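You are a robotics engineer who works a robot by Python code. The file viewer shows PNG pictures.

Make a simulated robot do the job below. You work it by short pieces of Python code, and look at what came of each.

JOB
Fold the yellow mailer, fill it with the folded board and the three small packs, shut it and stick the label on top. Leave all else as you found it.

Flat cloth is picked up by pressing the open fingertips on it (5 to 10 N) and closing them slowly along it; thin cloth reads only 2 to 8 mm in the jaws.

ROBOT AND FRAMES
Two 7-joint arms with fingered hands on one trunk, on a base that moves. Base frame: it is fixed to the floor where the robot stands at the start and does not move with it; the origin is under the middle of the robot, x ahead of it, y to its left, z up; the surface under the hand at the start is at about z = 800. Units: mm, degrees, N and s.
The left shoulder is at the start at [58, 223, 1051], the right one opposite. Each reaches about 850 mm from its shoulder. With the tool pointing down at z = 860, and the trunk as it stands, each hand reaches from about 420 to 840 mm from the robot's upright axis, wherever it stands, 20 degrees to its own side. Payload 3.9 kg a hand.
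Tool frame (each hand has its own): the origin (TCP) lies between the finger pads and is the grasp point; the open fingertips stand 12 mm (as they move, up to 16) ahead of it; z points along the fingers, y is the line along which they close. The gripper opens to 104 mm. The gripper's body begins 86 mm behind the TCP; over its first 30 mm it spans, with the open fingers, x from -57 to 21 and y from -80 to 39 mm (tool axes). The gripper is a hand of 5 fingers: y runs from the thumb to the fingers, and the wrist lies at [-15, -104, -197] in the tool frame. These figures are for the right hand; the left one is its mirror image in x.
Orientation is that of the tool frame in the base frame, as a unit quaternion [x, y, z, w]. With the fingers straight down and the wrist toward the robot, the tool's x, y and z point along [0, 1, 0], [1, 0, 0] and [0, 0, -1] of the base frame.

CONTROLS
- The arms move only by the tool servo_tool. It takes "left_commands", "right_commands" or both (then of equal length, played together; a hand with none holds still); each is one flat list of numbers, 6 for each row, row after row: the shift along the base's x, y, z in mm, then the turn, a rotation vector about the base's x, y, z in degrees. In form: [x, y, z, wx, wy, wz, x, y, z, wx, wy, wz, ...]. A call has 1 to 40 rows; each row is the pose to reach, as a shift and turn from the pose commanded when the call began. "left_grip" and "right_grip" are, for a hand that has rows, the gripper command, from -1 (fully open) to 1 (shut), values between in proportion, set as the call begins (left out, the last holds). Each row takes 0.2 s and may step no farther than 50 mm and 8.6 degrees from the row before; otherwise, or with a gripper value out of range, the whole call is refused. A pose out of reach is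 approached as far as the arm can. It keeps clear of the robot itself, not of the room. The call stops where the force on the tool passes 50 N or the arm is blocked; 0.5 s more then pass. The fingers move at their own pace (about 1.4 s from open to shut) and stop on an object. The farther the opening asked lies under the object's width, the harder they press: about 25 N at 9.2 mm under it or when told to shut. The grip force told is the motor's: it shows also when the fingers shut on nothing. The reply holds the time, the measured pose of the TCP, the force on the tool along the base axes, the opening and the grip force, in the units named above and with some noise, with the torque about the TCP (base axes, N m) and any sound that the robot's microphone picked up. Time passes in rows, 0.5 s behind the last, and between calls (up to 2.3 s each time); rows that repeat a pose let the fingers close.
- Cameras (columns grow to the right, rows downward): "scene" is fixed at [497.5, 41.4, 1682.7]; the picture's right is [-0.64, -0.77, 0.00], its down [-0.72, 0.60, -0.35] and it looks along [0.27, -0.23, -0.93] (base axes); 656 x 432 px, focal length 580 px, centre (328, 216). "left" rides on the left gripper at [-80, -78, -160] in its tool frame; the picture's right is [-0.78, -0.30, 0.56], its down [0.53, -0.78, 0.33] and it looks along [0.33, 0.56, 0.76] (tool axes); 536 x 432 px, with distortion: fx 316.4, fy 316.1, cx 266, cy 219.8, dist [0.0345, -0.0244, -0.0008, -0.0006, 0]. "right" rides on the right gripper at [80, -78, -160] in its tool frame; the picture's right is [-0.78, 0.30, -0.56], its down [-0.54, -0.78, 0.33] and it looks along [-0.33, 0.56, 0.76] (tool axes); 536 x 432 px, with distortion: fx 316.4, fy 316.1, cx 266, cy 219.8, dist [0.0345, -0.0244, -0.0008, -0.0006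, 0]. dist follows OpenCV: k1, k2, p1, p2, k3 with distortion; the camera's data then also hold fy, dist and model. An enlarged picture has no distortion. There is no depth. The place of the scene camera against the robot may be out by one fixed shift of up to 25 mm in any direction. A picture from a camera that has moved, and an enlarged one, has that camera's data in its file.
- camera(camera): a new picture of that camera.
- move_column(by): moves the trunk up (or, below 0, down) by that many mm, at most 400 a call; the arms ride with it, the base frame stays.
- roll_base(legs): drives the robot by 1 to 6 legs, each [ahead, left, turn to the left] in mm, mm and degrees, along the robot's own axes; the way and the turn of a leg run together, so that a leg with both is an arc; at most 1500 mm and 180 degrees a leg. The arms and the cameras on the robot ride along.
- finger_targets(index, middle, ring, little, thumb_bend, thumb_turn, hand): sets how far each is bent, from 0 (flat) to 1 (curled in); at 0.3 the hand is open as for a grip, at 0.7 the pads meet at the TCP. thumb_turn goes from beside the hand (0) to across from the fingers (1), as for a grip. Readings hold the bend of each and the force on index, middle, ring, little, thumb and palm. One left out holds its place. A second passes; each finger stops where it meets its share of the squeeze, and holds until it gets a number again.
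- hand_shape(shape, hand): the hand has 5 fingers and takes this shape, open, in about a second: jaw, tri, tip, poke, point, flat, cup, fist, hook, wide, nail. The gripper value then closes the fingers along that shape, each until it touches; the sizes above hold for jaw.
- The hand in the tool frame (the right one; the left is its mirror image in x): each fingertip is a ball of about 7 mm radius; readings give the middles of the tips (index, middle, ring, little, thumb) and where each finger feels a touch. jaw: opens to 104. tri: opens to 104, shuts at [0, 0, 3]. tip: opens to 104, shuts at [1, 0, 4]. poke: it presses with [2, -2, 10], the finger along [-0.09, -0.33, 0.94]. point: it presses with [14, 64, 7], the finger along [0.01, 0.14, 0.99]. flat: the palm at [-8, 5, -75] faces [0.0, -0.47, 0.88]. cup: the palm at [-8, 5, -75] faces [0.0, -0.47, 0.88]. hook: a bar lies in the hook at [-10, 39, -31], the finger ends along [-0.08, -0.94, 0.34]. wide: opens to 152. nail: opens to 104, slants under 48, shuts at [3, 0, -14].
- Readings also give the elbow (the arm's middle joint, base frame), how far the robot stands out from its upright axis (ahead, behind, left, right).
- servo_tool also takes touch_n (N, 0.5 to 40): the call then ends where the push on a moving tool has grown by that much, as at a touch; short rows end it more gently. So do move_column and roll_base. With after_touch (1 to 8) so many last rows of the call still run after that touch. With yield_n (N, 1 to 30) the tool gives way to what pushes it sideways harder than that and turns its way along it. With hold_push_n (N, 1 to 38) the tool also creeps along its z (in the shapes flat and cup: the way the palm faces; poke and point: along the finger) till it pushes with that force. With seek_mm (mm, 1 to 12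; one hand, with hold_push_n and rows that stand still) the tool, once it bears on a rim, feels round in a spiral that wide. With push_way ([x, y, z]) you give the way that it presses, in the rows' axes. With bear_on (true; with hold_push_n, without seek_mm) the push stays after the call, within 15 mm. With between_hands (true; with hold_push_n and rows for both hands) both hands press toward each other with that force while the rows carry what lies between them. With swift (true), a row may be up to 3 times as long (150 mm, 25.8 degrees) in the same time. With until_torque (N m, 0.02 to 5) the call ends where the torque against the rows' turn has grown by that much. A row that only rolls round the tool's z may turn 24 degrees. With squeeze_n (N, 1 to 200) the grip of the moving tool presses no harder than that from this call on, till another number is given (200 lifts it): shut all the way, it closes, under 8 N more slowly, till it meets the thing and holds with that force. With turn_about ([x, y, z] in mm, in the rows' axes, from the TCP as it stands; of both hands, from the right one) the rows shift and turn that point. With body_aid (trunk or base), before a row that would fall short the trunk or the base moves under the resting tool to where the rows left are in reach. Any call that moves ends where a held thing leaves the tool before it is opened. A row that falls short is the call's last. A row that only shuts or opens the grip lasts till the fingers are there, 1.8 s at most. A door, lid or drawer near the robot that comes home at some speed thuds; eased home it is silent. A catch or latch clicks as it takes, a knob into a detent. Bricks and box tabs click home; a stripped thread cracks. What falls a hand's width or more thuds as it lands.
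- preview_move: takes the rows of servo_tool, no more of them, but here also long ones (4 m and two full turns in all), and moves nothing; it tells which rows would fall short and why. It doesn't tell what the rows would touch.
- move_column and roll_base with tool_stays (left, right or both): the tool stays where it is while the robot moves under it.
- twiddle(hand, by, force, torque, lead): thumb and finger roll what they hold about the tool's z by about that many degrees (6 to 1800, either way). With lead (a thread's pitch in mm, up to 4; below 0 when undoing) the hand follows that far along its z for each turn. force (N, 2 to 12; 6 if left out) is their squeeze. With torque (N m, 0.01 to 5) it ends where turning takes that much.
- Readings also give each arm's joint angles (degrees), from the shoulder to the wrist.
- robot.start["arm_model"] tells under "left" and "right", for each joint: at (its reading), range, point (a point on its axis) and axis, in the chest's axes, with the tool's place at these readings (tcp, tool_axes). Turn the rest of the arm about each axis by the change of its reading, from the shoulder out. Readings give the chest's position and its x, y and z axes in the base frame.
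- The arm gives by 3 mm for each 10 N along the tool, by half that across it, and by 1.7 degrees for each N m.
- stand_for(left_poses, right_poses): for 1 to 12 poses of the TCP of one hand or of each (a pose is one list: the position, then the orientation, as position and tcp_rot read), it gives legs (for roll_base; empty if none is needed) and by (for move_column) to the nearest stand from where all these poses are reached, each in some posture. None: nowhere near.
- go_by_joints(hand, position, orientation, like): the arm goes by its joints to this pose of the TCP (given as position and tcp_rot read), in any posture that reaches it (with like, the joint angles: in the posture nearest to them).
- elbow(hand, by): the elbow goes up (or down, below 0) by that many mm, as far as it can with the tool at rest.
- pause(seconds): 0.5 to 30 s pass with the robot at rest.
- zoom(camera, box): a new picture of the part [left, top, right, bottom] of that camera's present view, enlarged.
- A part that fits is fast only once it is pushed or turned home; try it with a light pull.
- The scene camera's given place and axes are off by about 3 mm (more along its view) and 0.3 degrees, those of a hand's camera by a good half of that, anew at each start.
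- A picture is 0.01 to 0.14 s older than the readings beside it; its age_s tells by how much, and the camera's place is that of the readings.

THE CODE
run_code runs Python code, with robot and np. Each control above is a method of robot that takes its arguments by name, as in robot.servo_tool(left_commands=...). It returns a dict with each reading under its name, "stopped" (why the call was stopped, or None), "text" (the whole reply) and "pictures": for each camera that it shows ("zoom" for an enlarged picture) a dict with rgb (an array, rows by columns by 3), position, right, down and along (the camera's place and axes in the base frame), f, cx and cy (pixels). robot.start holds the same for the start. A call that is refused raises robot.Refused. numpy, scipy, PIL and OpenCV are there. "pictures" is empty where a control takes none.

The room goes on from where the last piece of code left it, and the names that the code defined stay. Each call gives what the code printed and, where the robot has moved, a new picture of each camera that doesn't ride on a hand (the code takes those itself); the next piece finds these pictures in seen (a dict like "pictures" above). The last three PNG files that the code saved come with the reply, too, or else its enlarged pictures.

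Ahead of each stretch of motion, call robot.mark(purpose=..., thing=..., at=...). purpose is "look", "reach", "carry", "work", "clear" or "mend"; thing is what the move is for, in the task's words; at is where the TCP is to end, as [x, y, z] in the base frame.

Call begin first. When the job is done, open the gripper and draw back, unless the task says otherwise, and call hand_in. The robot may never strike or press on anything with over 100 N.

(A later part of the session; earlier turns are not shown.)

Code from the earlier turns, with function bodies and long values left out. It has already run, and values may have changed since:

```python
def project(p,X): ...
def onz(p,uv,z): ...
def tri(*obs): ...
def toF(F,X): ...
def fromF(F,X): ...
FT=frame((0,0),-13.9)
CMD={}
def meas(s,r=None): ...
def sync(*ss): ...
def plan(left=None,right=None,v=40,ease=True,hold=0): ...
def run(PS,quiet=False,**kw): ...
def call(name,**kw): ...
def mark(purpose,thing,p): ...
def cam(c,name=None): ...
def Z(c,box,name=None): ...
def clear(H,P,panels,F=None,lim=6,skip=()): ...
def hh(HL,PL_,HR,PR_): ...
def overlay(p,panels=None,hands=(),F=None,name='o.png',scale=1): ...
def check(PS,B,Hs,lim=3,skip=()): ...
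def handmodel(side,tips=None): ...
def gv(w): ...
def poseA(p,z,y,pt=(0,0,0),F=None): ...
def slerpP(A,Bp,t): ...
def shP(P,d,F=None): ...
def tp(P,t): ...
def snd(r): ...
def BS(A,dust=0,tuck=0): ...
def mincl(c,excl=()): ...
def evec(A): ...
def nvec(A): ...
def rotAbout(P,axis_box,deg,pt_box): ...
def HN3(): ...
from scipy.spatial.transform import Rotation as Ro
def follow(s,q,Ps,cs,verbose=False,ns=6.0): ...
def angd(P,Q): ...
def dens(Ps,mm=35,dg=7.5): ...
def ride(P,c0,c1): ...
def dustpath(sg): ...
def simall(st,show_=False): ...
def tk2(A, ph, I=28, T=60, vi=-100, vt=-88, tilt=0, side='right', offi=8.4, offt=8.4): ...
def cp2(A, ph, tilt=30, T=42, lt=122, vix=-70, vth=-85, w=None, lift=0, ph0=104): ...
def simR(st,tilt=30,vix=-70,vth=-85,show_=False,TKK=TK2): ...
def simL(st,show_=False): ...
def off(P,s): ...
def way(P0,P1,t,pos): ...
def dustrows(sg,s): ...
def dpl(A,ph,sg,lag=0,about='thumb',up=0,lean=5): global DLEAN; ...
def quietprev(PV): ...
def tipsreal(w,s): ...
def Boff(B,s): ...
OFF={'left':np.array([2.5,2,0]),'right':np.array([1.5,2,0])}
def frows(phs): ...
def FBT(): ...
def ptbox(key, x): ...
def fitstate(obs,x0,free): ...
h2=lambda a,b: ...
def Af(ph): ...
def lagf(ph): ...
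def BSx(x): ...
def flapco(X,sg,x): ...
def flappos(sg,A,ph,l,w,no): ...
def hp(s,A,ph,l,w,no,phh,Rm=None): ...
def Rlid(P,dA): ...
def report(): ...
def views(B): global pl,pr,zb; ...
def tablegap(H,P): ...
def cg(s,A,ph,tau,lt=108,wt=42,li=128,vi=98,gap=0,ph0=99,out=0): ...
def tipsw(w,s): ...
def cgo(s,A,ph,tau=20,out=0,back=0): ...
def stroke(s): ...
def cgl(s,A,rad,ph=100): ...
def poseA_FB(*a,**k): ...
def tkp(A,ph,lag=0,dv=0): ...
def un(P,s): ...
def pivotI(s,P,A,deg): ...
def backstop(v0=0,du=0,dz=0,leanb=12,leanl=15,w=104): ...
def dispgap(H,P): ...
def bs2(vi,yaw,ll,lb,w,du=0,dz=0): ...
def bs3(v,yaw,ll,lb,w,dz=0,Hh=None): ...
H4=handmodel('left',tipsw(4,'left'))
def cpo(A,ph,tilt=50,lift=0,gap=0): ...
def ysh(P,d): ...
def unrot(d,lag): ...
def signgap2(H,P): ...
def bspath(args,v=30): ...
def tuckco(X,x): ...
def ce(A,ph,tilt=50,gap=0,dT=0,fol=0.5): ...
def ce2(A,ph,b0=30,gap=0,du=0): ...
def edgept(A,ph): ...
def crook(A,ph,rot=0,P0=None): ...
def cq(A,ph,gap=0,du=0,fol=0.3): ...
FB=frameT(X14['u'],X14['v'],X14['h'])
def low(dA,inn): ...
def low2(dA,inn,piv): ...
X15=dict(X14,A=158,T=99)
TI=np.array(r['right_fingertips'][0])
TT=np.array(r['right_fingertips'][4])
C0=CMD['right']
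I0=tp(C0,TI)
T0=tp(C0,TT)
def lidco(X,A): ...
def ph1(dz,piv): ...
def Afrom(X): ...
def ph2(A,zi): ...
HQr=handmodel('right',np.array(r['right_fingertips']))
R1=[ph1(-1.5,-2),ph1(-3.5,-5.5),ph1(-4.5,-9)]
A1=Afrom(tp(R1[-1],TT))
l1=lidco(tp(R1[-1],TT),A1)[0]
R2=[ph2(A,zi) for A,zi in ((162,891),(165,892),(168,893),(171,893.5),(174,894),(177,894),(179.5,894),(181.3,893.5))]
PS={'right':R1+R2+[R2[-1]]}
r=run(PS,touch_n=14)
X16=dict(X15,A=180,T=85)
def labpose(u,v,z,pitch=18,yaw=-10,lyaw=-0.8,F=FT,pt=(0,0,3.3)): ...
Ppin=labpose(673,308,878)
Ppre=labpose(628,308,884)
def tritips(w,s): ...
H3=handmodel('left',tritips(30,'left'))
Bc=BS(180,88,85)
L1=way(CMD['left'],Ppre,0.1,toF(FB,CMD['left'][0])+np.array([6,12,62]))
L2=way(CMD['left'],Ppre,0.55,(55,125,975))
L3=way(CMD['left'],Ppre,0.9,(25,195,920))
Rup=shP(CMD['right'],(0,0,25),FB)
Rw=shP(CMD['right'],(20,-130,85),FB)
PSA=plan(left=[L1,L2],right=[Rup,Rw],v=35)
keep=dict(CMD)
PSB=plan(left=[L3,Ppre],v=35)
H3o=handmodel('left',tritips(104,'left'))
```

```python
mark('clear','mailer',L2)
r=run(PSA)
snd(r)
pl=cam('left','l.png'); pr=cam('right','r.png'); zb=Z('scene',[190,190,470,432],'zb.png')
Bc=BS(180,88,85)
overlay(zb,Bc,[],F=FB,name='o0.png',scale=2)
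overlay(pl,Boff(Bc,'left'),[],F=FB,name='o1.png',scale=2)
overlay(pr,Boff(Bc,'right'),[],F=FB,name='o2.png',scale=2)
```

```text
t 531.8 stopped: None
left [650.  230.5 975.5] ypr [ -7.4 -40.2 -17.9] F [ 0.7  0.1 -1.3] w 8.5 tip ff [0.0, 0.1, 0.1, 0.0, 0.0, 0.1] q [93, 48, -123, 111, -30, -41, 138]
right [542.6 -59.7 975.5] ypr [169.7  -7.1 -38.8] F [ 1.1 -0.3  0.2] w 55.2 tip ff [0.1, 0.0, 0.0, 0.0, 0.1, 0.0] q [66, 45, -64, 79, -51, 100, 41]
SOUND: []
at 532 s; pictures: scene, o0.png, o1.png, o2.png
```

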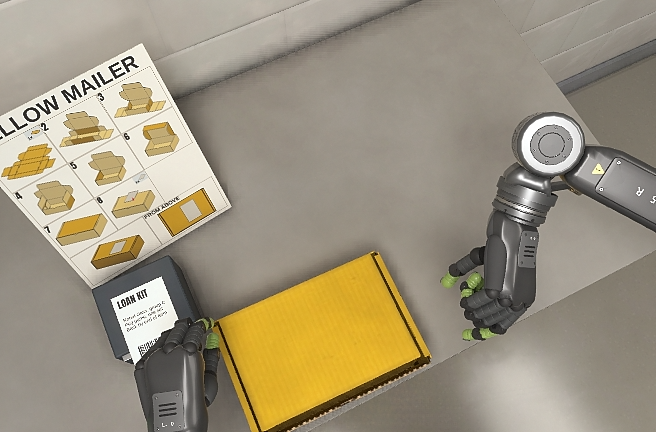

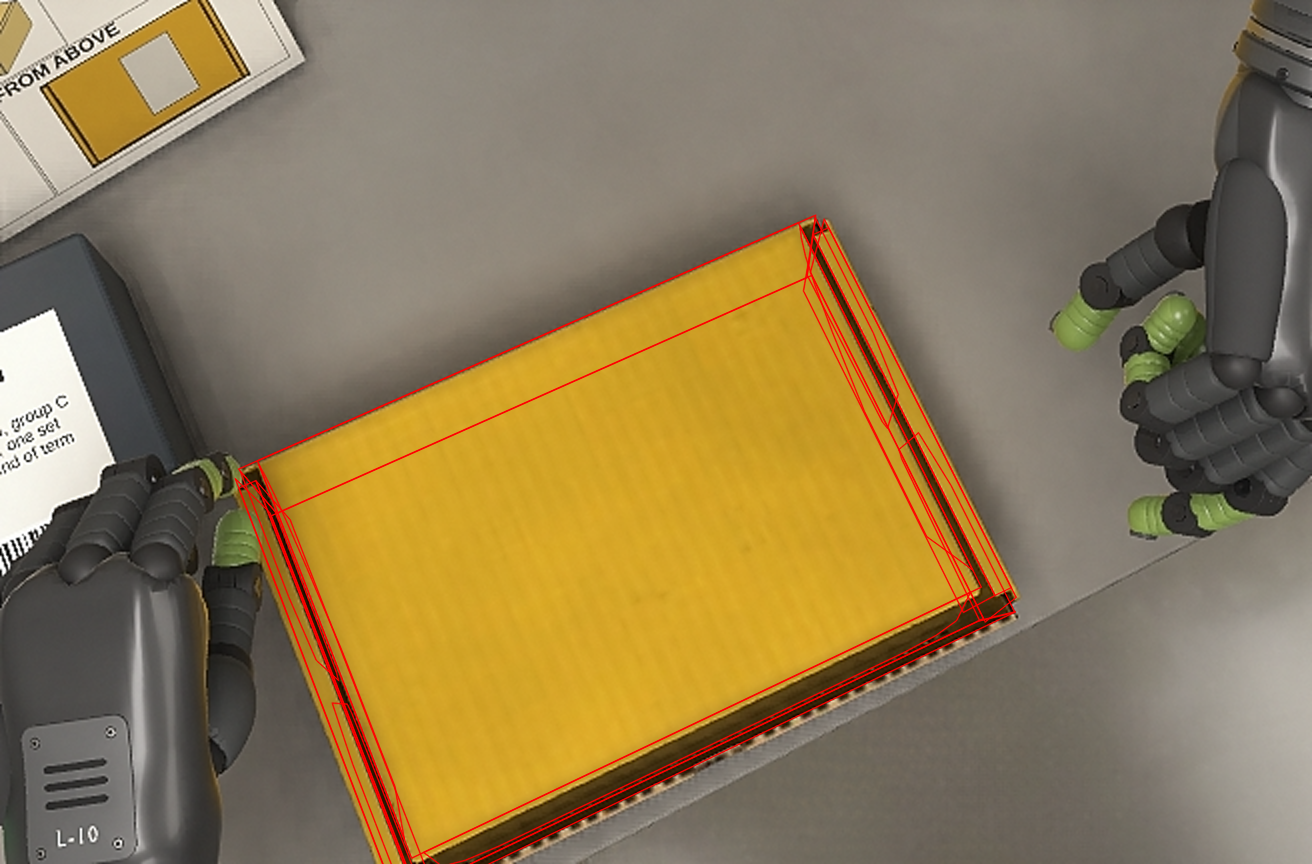

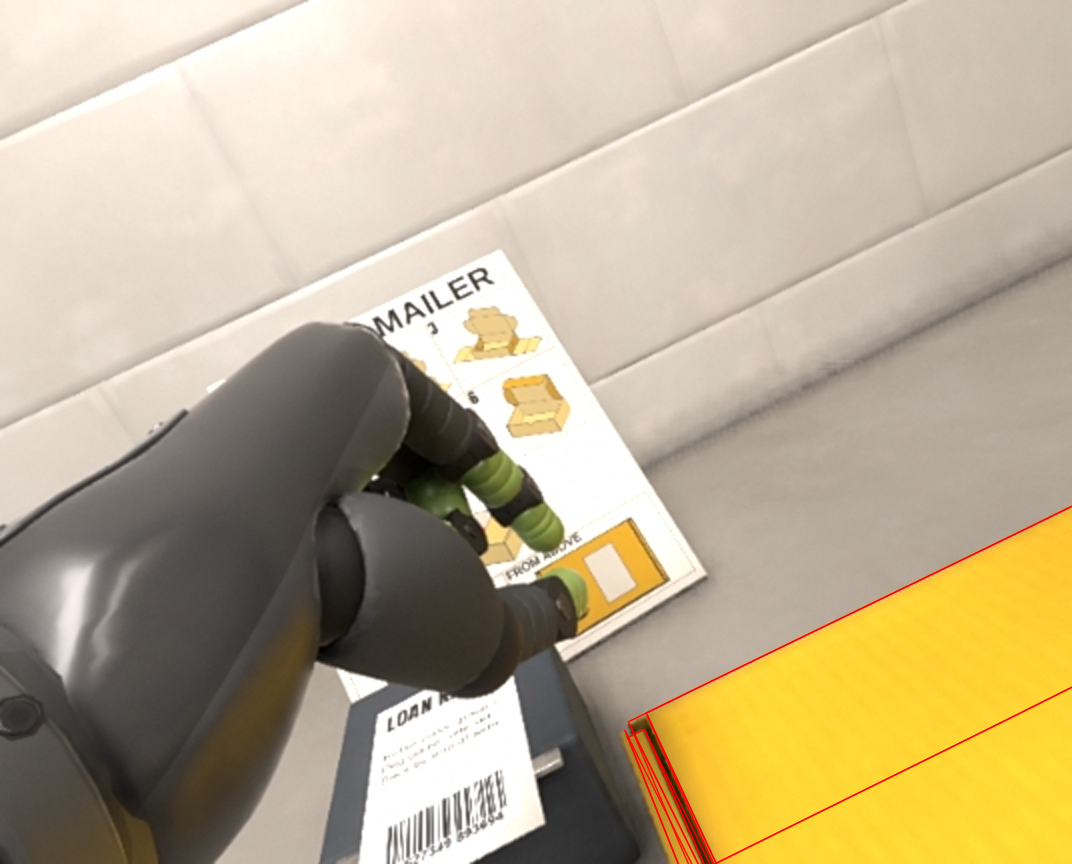

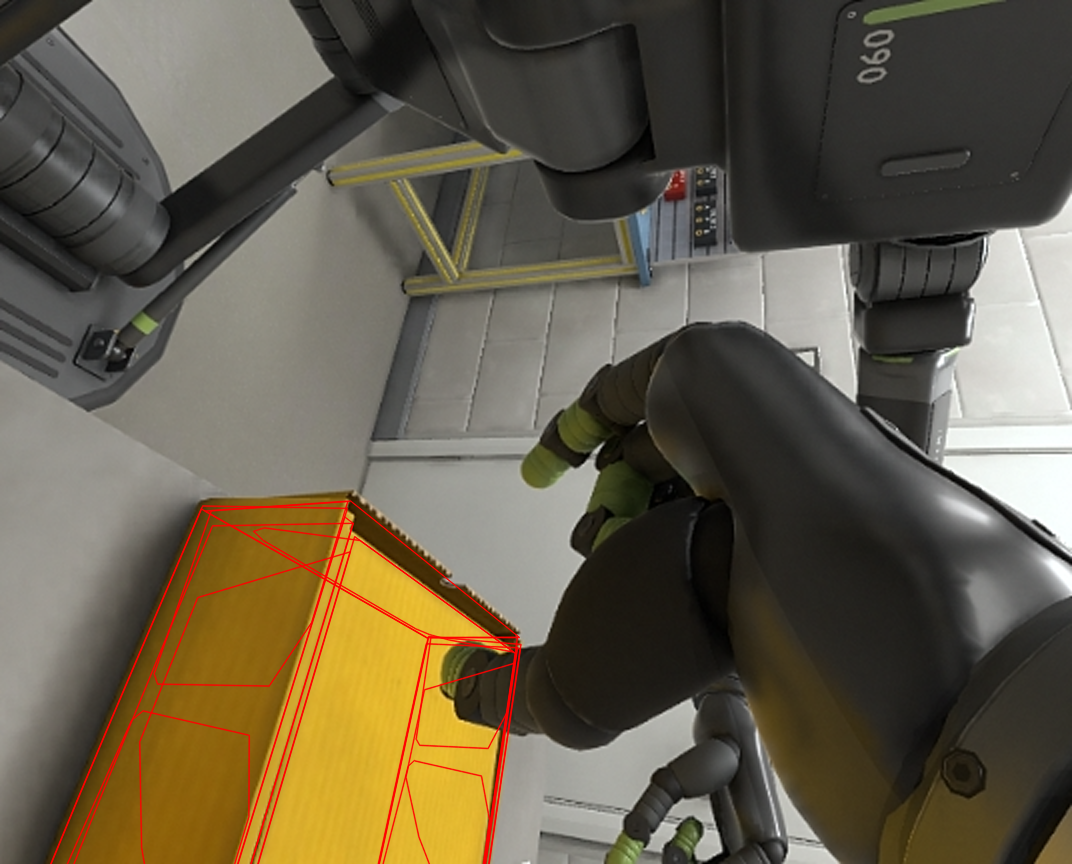

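```python
zl=Z('left',[150,310,330,432],'zl.png')
zs=Z('scene',[85,245,215,385],'zs.png')
zf=Z('left',[240,240,360,335],'zf.png')
```

```text
at 532 s; pictures: zl.png, zs.png, zf.png
```

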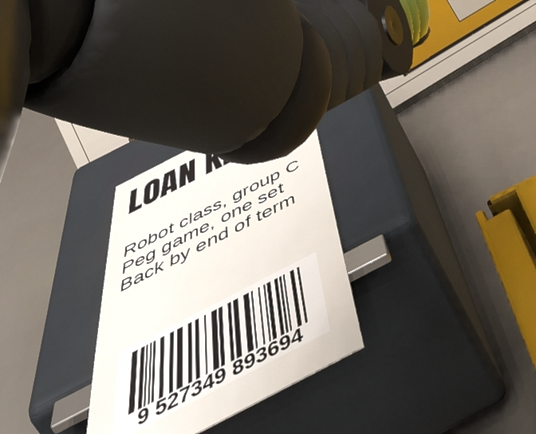

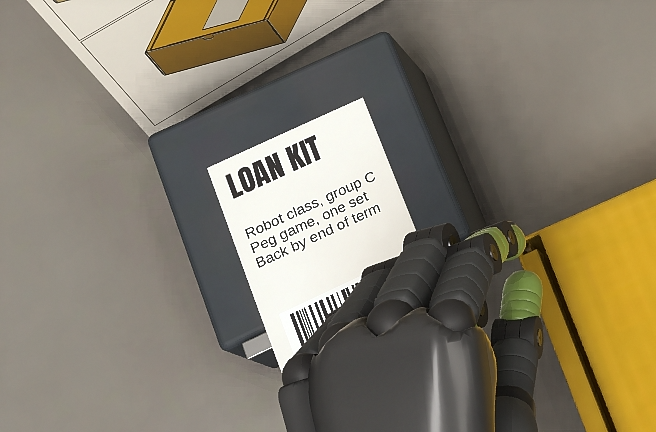

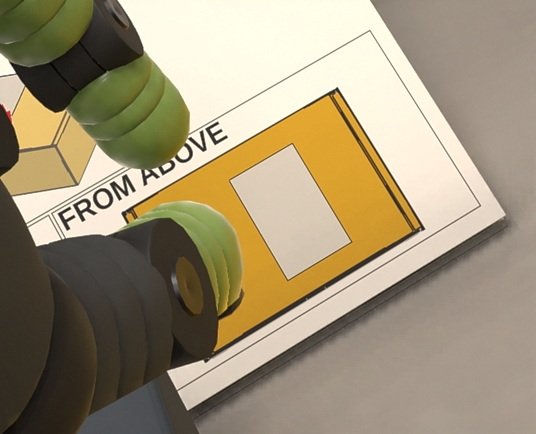

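```python
za=Z('scene',[150,180,225,245],'za.png')
zb2=Z('scene',[80,225,155,280],'zb2.png')
zb3=Z('scene',[100,170,175,230],'zb3.png')
```

```text
at 532 s; pictures: za.png, zb2.png, zb3.png
```

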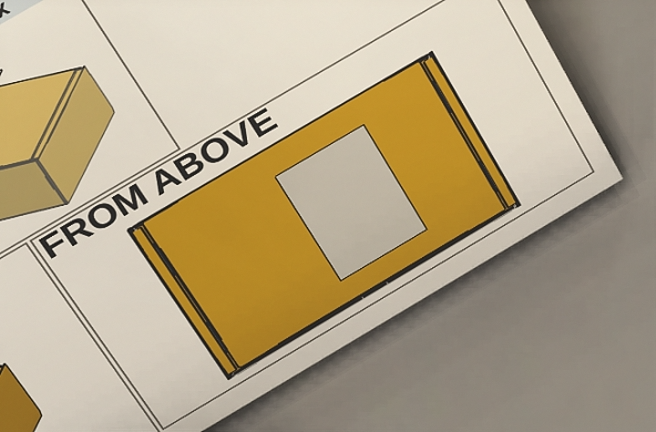

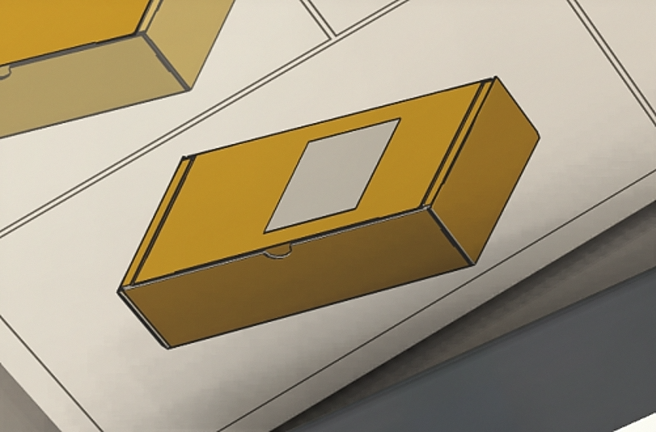

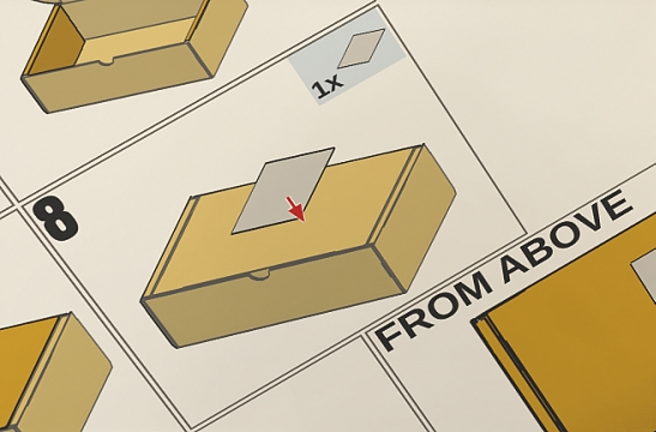

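```python
import inspect
ps=cam('scene','s_now.png')
pl=cam('left','l_now.png')
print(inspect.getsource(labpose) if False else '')
print(CMD)
print(PSB.keys() if isinstance(PSB,dict) else type(PSB), len(PSB['left']))
print(Ppre, Ppin)
```

```text
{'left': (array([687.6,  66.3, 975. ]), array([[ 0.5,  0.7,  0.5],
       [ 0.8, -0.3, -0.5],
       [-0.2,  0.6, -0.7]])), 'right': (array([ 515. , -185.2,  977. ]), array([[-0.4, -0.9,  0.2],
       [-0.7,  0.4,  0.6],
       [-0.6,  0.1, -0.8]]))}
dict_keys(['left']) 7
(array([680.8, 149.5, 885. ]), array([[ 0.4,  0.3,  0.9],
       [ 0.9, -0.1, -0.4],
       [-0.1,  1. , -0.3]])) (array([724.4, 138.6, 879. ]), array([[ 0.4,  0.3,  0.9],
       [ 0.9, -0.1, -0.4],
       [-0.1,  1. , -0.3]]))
at 532 s; pictures: s_now.png, l_now.png
```

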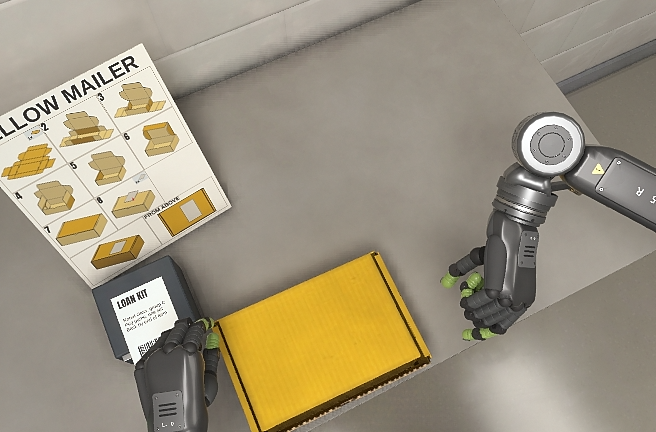

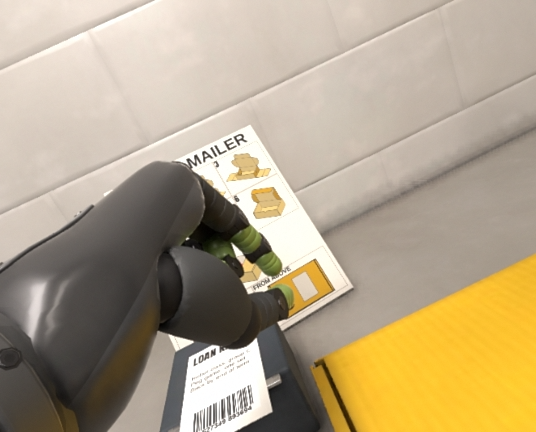

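```python
za=Z('scene',[145,175,235,250],'za.png')
zb=Z('left',[255,240,355,325],'zb.png')
zc=Z('scene',[60,160,175,290],'zc.png')
print(za['rgb'].shape, zb['rgb'].shape)
```

```text
(432, 656, 3) (434, 536, 3)
at 532 s; pictures: za.png, zb.png, zc.png
```

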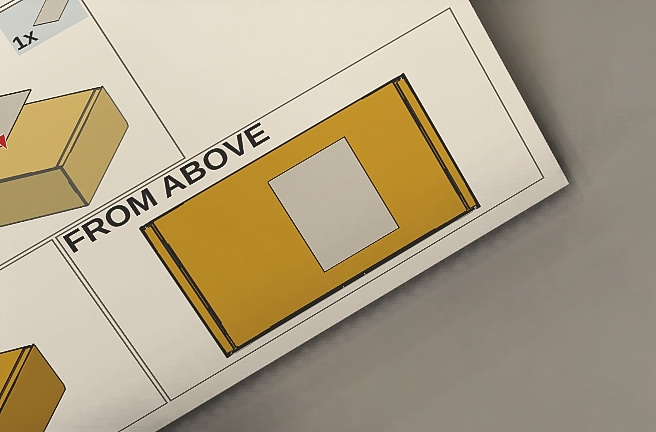

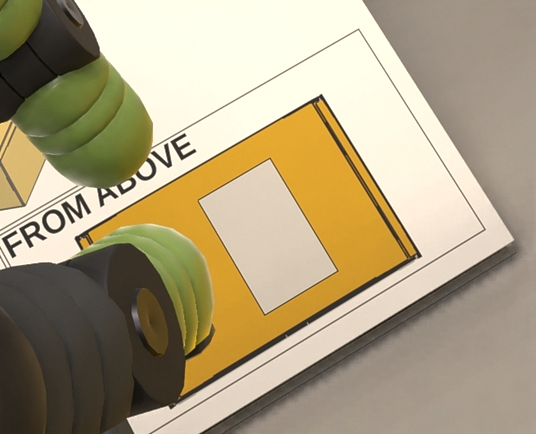

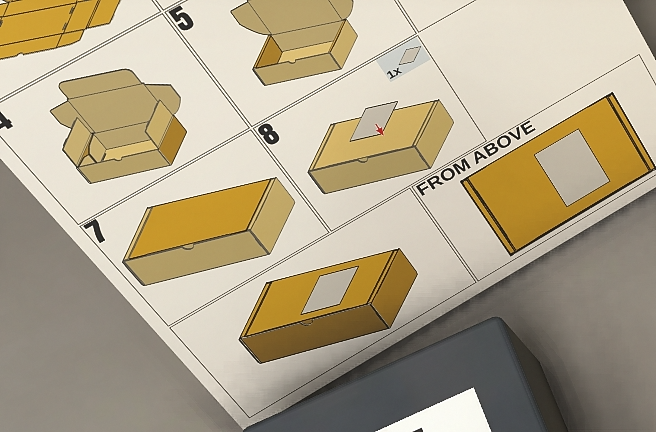

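```python
import cv2
from PIL import Image
src=np.float32([[140,229],[404,73],[479,207],[228,357]])
# pixel->unit square: x to the right, y toward the front
W_,H_=780,480
dst=np.float32([[60,60],[60+W_,60],[60+W_,60+H_],[60,60+H_]])
Hm=cv2.getPerspectiveTransform(src,dst)
im=cv2.warpPerspective(za['rgb'],Hm,(W_+120,H_+120),flags=cv2.INTER_CUBIC)
Image.fromarray(im).save('rect.png')
lab=np.float32([[268,181],[345,137],[399,227],[325,272]])
q=cv2.perspectiveTransform(lab[None],Hm)[0]
print((q-60)/[W_,H_])
try:
    print({k:(np.round(v,1).tolist() if hasattr(v,'shape') else v) for k,v in Bc.items()} if isinstance(Bc,dict) else type(Bc))
except Exception as e: print(e)
```

```text
[[0.4 0.1]
 [0.7 0.2]
 [0.7 0.8]
 [0.4 0.8]]
{'base': [[-81.0, -127.0, 801.4], [81.0, -127.0, 801.4], [81.0, 127.0, 801.4], [-81.0, 127.0, 801.4]], 'back': [[81.0, -124.5, 801.4], [85.4, -124.5, 879.8], [85.4, 124.5, 879.8], [81.0, 124.5, 801.4]], 'backearL': [[81.2, 124.5, 804.9], [85.2, 124.5, 876.8], [32.6, 124.5, 876.2], [7.9, 124.5, 865.6], [5.0, 124.5, 812.6], [8.8, 124.5, 808.9]], 'backearR': [[81.2, -124.5, 804.9], [85.2, -124.5, 876.8], [32.6, -124.5, 876.2], [7.9, -124.5, 865.6], [5.0, -124.5, 812.6], [8.8, -124.5, 808.9]], 'lid': [[85.4, -116.7, 879.8], [-73.6, -116.7, 879.8], [-73.6, 116.7, 879.8], [85.4, 116.7, 879.8]], 'tuck': [[-73.6, -112.0, 879.8], [-78.3, -112.0, 826.5], [-79.4, -104.0, 813.5], [-79.9, -90.0, 808.6], [-79.9, 90.0, 808.6], [-79.4, 104.0, 813.5], [-78.3, 112.0, 826.5], [-73.6, 112.0, 879.8]], 'dustL': [[83.9, 116.7, 879.8], [-66.6, 116.7, 879.8], [-42.1, 119.1, 811.5], [15.9, 119.1, 811.5], [48.9, 118.4, 830.5], [66.9, 117.9, 845.5], [76.9, 117.5, 857.5], [81.9, 117.1, 869.5]], 'dustR': [[83.9, -116.7, 879.8], [-66.6, -116.7, 879.8], [-42.1, -119.1, 811.5], [15.9,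 -119.1, 811.5], [48.9, -118.4, 830.5], [66.9, -117.9, 845.5], [76.9, -117.5, 857.5], [81.9, -117.1, 869.5]], 'front': [[-81.0, -124.5, 801.4], [-87.0, -124.5, 878.2], [-87.0, 124.5, 878.2], [-81.0, 124.5, 801.4]], 'frontearL': [[-81.3, 124.5, 804.9], [-86.9, 124.5, 876.7], [-34.3, 124.5, 877.3], [-9.4, 124.5, 867.2], [-5.3, 124.5, 814.4], [-9.0, 124.5, 810.6]], 'frontearR': [[-81.3, -124.5, 804.9], [-86.9, -124.5, 876.7], [-34.3, -124.5, 877.3], [-9.4, -124.5, 867.2], [-5.3, -124.5, 814.4], [-9.0, -124.5, 810.6]], 'outerL': [[-82.5, 127.0, 801.4], [82.5, 127.0, 801.4], [82.5, 127.0, 879.4], [-82.5, 127.0, 879.4]], 'stripL': [[-78.5, 127.0, 879.4], [78.5, 127.0, 879.4], [78.5, 120.0, 879.4], [-78.5, 120.0, 879.4]], 'innerL': [[-78.5, 120.0, 879.4], [78.5, 120.0, 879.4], [75.5, 120.0, 804.4], [-75.5, 120.0, 804.4]], 'outerR': [[-82.5, -127.0, 801.4], [82.5, -127.0, 801.4], [82.5, -127.0, 879.4], [-82.5, -127.0, 879.4]], 'stripR': [[-78.5, -127.0, 879.4], [78.5, -127.0, 879.4], [78.5, -120.0, 879.4], [-78.5, -120.0, 879.4]], 'innerR': [[-78.5, -120.0, 879.4], [78.5, -120.0, 879.4], [75.5, -120.0, 804.4], [-75.5, -120.0, 804.4]]}
at 532 s; pictures: rect.png
```

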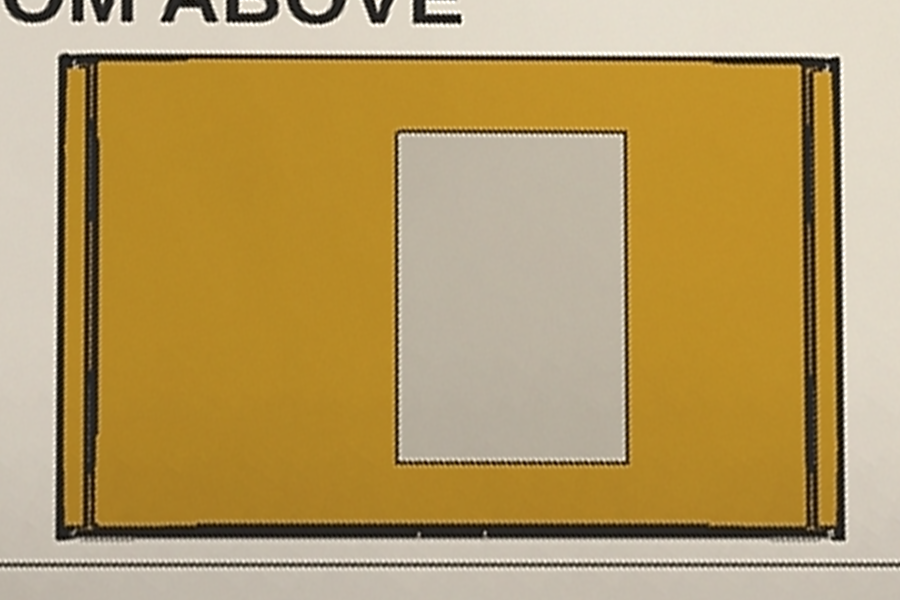

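```python
np.set_printoptions(precision=2,suppress=True)
for P in PSB['left']:
    print(toF(FT,P[0]).round(1), 'box',round(mincl(H3,P,Bc),1) if 'mincl' in globals() else None, 'tab',np.round(tablegap(H3,P),1),'disp',np.round(dispgap(H3,P),1))
print(quietprev(PSB))
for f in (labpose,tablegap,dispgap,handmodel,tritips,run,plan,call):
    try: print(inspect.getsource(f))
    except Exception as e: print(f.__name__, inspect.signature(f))
```

```text
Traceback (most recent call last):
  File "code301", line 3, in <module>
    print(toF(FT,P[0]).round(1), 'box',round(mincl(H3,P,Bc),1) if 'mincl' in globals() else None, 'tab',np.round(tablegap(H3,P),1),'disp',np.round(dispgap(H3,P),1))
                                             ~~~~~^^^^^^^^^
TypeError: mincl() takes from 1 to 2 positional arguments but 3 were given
at 532 s; pictures: none, as the robot has not moved
```

```python
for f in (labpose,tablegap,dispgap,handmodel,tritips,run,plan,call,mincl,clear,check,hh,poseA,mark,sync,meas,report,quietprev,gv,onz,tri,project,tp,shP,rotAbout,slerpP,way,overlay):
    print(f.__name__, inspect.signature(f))
for P in PSB['left']:
    print(toF(FT,P[0]).round(1), 'box',mincl(clear(H3,P,Bc,F=FB,lim=60)),'tab',tablegap(H3,P),'disp',dispgap(H3,P))
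print(quietprev(PSB))
```

```text
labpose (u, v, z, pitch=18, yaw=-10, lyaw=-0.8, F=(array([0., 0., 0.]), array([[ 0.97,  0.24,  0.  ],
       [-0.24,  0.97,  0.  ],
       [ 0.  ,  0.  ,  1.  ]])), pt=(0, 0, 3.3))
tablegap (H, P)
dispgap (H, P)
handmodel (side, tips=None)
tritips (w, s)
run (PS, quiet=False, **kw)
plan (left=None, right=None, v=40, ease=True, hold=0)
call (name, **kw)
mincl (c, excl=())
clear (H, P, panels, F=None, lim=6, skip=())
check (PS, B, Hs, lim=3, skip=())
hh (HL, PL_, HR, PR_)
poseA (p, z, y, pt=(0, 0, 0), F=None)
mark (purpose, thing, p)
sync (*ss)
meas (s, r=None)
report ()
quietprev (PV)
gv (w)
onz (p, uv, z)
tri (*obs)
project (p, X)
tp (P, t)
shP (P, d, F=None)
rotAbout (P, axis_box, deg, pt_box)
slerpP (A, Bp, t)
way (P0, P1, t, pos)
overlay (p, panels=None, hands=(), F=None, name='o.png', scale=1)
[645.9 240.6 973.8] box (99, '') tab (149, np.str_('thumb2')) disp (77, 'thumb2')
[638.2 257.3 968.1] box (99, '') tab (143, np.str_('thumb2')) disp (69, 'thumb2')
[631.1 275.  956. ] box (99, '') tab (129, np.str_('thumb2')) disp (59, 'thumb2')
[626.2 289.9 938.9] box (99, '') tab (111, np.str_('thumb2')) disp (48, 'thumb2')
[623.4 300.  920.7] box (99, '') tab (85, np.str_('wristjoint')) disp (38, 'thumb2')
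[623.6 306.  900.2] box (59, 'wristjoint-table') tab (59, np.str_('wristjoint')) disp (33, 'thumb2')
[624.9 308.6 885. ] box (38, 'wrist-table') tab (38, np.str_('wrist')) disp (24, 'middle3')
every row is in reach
at 532 s; pictures: scene
```

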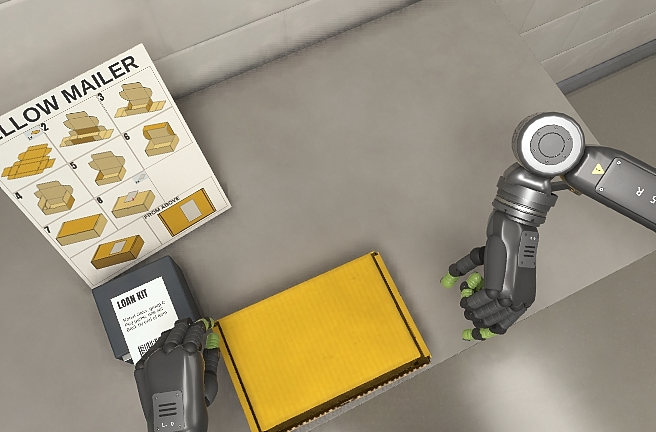

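```python
mark('reach','label',Ppin)
r=call('hand_shape',shape='tri',hand='left')
r=run(PSB,left_grip=gv(30))
pl=cam('left','l_pre.png')
ps=cam('scene','s_pre.png')
print(r['text'][:2500])
```

```text
t 534.9 stopped: None
left [624.76 309.45 885.1 ] ypr [ -0.15 -72.16 -11.09] F [0.29 0.07 0.  ] w 27.7 tri ff [0.1, 0.0, 0.1, 0.0, 0.1, 0.0] q [59, 44, -117, 89, -74, -80, 150]
time: 534.9
left_position: [680.8, 150.3, 885.1]
left_tcp_rot: [0.669, 0.45, 0.299, 0.51]
left_ft_force: [0.3, 0.0, 0.0]
left_ft_torque: [0.03, 0.03, 0.0]
left_width: 27.7
left_grip_force: 0.0
left_shape: tri
left_bend: [0.6, 0.6, 0.96, 0.97, 0.6, 1.0]
left_finger forces: [0.1, 0.0, 0.1, 0.0, 0.1, 0.0]
left_fingertips: [[-8.8, 20.6, 4.7], [8.5, 20.1, 3.0], [24.9, -7.3, -56.1], [36.8, -8.4, -63.2], [-0.5, -19.2, 3.0]]
left_joint angles: [59.4, 44.1, -117.0, 88.9, -73.8, -80.0, 150.4]
left_elbow: [412.2, 442.6, 1068.7]
right_position: [513.3, -188.0, 975.5]
right_tcp_rot: [-0.494, 0.802, 0.229, 0.246]
right_ft_force: [0.0, -0.1, -0.3]
right_ft_torque: [0.02, 0.04, 0.0]
right_width: 55.2
right_grip_force: 0.0
right_shape: tip
right_bend: [0.48, 0.93, 0.95, 0.96, 0.49, 1.0]
right_finger forces: [0.0, 0.0, 0.0, 0.1, 0.1, 0.0]
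right_fingertips: [[0.1, 34.3, 3.6], [-9.2, -3.6, -47.1], [-24.5, -7.3, -55.3], [-36.7, -7.9, -61.2], [0.4, -35.1, 4.1]]
right_joint angles: [66.1, 44.4, -64.1, 79.0, -51.6, 99.5, 40.8]
right_elbow: [288.0, -427.4, 1113.3]
left joints allow a turn about the tool's z of: [260.0, -200.0]
trunk travel left (down, up): [-321.0, 70.0]
robot x, y, heading: [122.5, 44.9, -9.4]
stands out: [576.0, 353.0, 516.0, 516.0]
chest position: [98.2, 49.5, 1207.8]
chest axes: [[0.986, -0.1653, -0.02], [0.1653, 0.9862, 0.0001], [0.0197, -0.0034, 0.9998]]
at 535 s; pictures: scene, l_pre.png, s_pre.png
```

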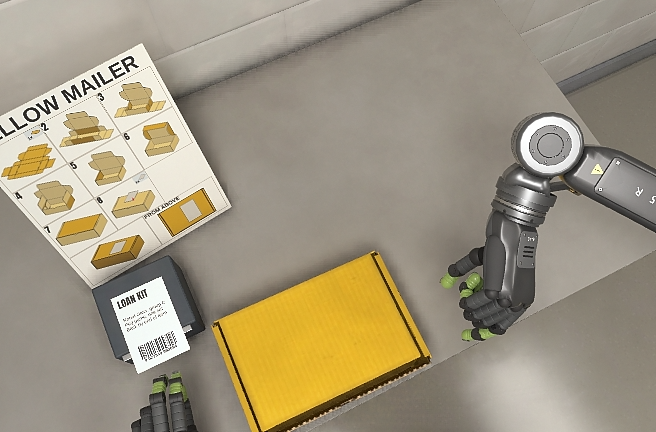

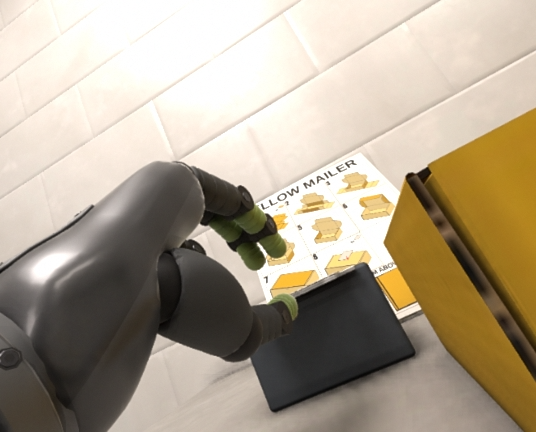

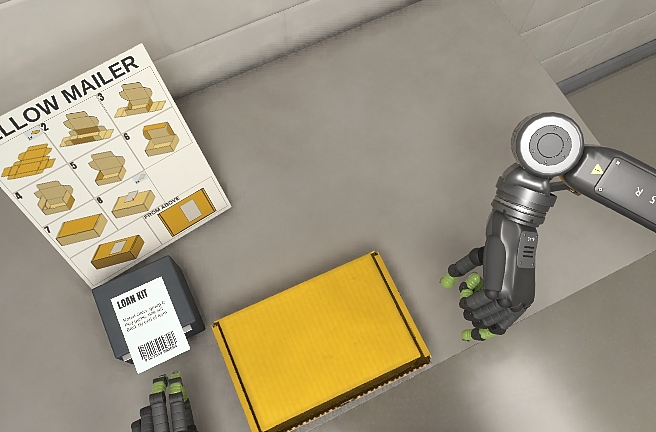

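```python
z1=Z('left',[235,215,395,344],'z1.png')
z2=Z('scene',[90,260,220,400],'z2.png')
for nm,X in dict(FR=fromF(FT,np.array([660,271,878.])),FL=fromF(FT,np.array([661,345,878.]))).items():
    print(nm,project(z1,X+np.array([2.5,2,0])),project(z1,X),project(z2,X))
print(toF(FT,z1['position']))
```

```text
FR [333.95 171.84] [344.53 166.07] [435.69 275.97]
FL [ 26.37 319.53] [ 33.19 315.61] [275.72 349.25]
[438.32 259.4  863.6 ]
at 535 s; pictures: z1.png, z2.png
```

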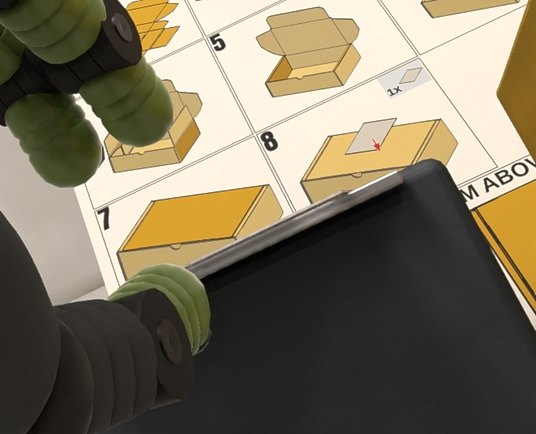

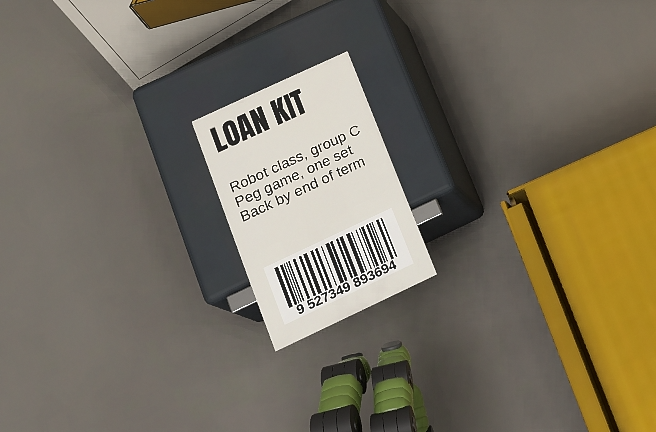

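```python
z3=Z('left',[300,255,380,319],'z3.png')
X=tri((z1,(346,192)),(z2,(437,274)))
print(X)
pr=cam('right','r_pre.png')
```

```text
(array([707.59, 105.16, 873.18]), [1.1, 1.1])
at 535 s; pictures: z3.png, r_pre.png
```

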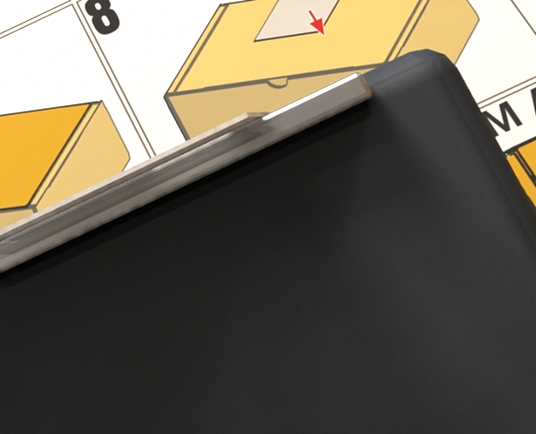

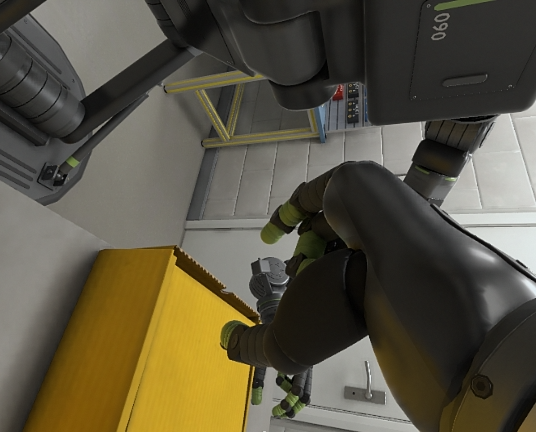

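```python
X=tri((z3,(248,115)),(z2,(437,274))); print(X, toF(FT,X[0]))
for zz in (873.2,):
    C=[toF(FT,onz(z2,uv,zz)) for uv in [(437,274),(275,351),(192,121),(347,52)]]
    print(np.round(C,1)); C=np.array(C)
    print([round(np.linalg.norm(C[i]-C[(i+1)%4]),1) for i in range(4)])
# edge line in the hand camera: height along the front edge
for uv in [(248,115),(150,158),(0,225)]:
    d=z3['right']*(uv[0]-z3['cx'])/z3['f']+np.array(z3['down'])*(uv[1]-z3['cy'])/z3['f']+np.array(z3['along']) if False else np.array(z3['right'])*(uv[0]-z3['cx'])/z3['f']+np.array(z3['down'])*(uv[1]-z3['cy'])/z3['f']+np.array(z3['along'])
    o=toF(FT,np.array(z3['position'])); dd=FT[1].T@d
    t=(662-o[0])/dd[0]; print(o+t*dd)
z4=Z('right',[225,240,335,432],'z4.png')
Hl=handmodel('left',np.array(r['left_fingertips']))
for pit in (18,20,22,24):
    for u in (673,675):
        P=shP(labpose(u,308,873.2,pitch=pit),OFF['left'])
        print(pit,u,tablegap(Hl,P),dispgap(Hl,P),mincl(clear(Hl,P,Bc,F=FB,lim=60)))
```

```text
(array([707.55, 105.46, 873.59]), [1.5, 1.5]) [661.5  272.35 873.59]
[[661.6 270.9 873.2]
 [661.5 346.7 873.2]
 [775.4 347.1 873.2]
 [775.1 272.  873.2]]
[np.float64(75.8), np.float64(113.8), np.float64(75.1), np.float64(113.5)]
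[662.   273.84 873.81]
[662.   284.75 874.12]
[662.   301.91 874.51]
18 673 (-2, np.str_('wristjoint')) (2, 'ring2') (-2, 'wristjoint-table')
18 675 (-4, np.str_('wristjoint')) (0, 'ring2') (-4, 'wristjoint-table')
20 673 (4, np.str_('wristjoint')) (2, 'ring2') (4, 'wristjoint-table')
20 675 (2, np.str_('wristjoint')) (0, 'ring2') (2, 'wristjoint-table')
22 673 (10, np.str_('wristjoint')) (2, 'ring2') (10, 'wristjoint-table')
22 675 (9, np.str_('wristjoint')) (1, 'ring2') (9, 'wristjoint-table')
24 673 (17, np.str_('wristjoint')) (2, 'middle3') (17, 'wristjoint-table')
24 675 (16, np.str_('wristjoint')) (1, 'ring2') (16, 'wristjoint-table')
at 535 s; pictures: z4.png
```

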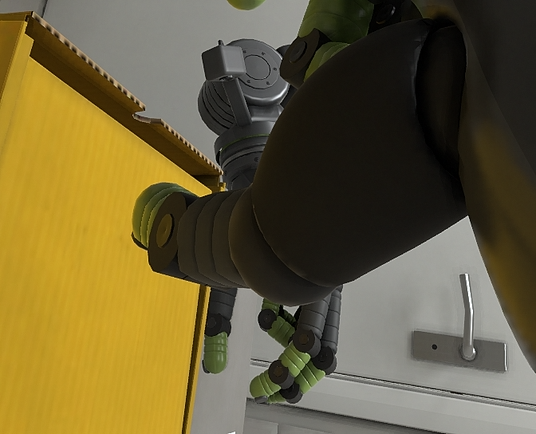

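```python
PLm=meas('left',r)
from PIL import ImageDraw
im=Image.fromarray(z2['rgb']).resize((1312,864),Image.LANCZOS); d=ImageDraw.Draw(im)
for t in r['left_fingertips']:
    for o,c in ((np.zeros(3),'red'),(-np.array(OFF['left'],float),'cyan')):
        X=tp(PLm,t)+o; uv=project(z2,X)*2; rad=7*z2['f']/np.dot(X-np.array(z2['position']),z2['along'])*2
        d.ellipse([uv[0]-rad,uv[1]-rad,uv[0]+rad,uv[1]+rad],outline=c)
im.crop((500,500,1000,864)).resize((1000,728),Image.LANCZOS).save('o1.png')
W=tp(PLm,[15,-104,-197]); print('wrist',toF(FT,W),project(z4,W),np.dot(W-np.array(z4['position']),z4['along']),z4['f'])
overlay(z4,None,[(Hl,PLm)],F=FB,name='o2.png',scale=2)
```

```text
wrist [-243.08  199.46  844.45] [ 278.43 -521.63] 805.5395054902542 721.1
at 535 s; pictures: o1.png, o2.png
```

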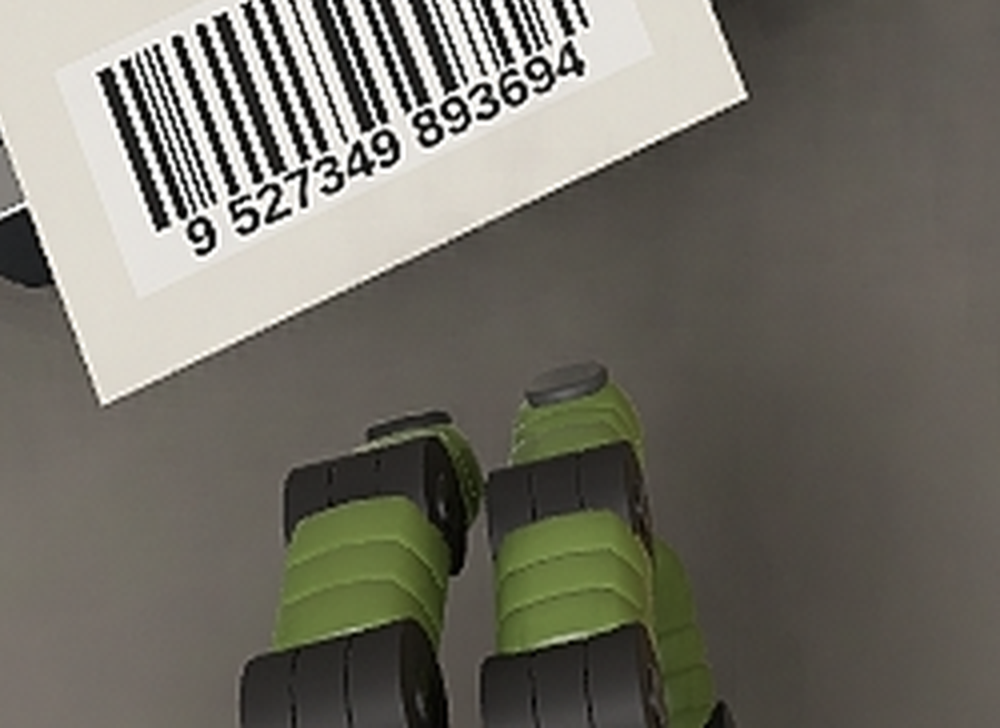

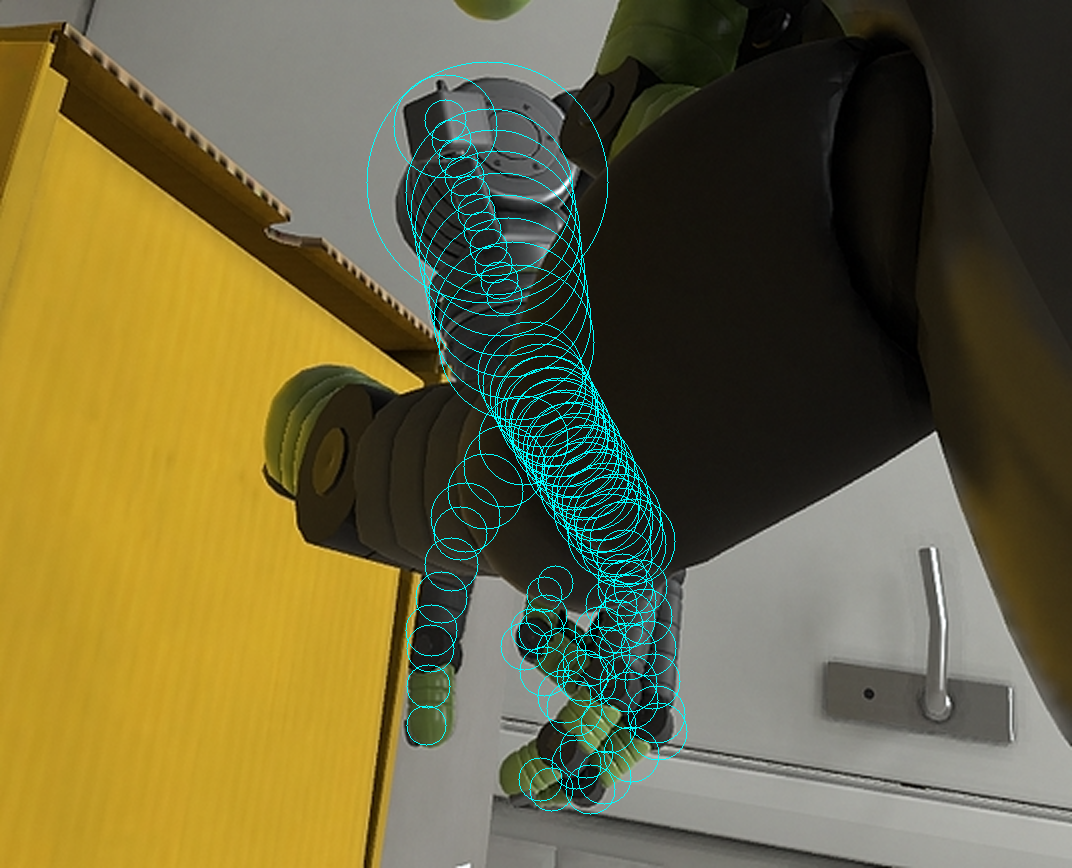

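```python
def bp(P,t): return P[0]+P[1]@np.array(t,float)
im=Image.fromarray(z2['rgb']).resize((1312,864),Image.LANCZOS); d=ImageDraw.Draw(im)
for t in r['left_fingertips']:
    for o,c in ((np.zeros(3),'red'),(-np.array(OFF['left'],float),'cyan')):
        X=bp(PLm,t)+o; uv=project(z2,X)*2; rad=7*z2['f']/np.dot(X-np.array(z2['position']),z2['along'])*2
        d.ellipse([uv[0]-rad,uv[1]-rad,uv[0]+rad,uv[1]+rad],outline=c)
im.crop((500,500,1000,864)).resize((1000,728),Image.LANCZOS).save('o1.png')
im=Image.fromarray(z1['rgb']).resize((1072,868),Image.LANCZOS); d=ImageDraw.Draw(im)
for t in r['left_fingertips']:
    X=bp(PLm,t); uv=project(z1,X)*2; rad=7*z1['f']/np.dot(X-np.array(z1['position']),z1['along'])*2
    d.ellipse([uv[0]-rad,uv[1]-rad,uv[0]+rad,uv[1]+rad],outline='red')
im.save('o2.png')
print([toF(FT,bp(PLm,t)).round(1) for t in r['left_fingertips']])
```

```text
[array([633.8, 299.9, 903.8]), array([635.3, 317.2, 902.8]), array([574.8, 344.8, 893.6]), array([570. , 357.9, 893.9]), array([621.6, 308.4, 866. ])]
at 535 s; pictures: o1.png, o2.png
```

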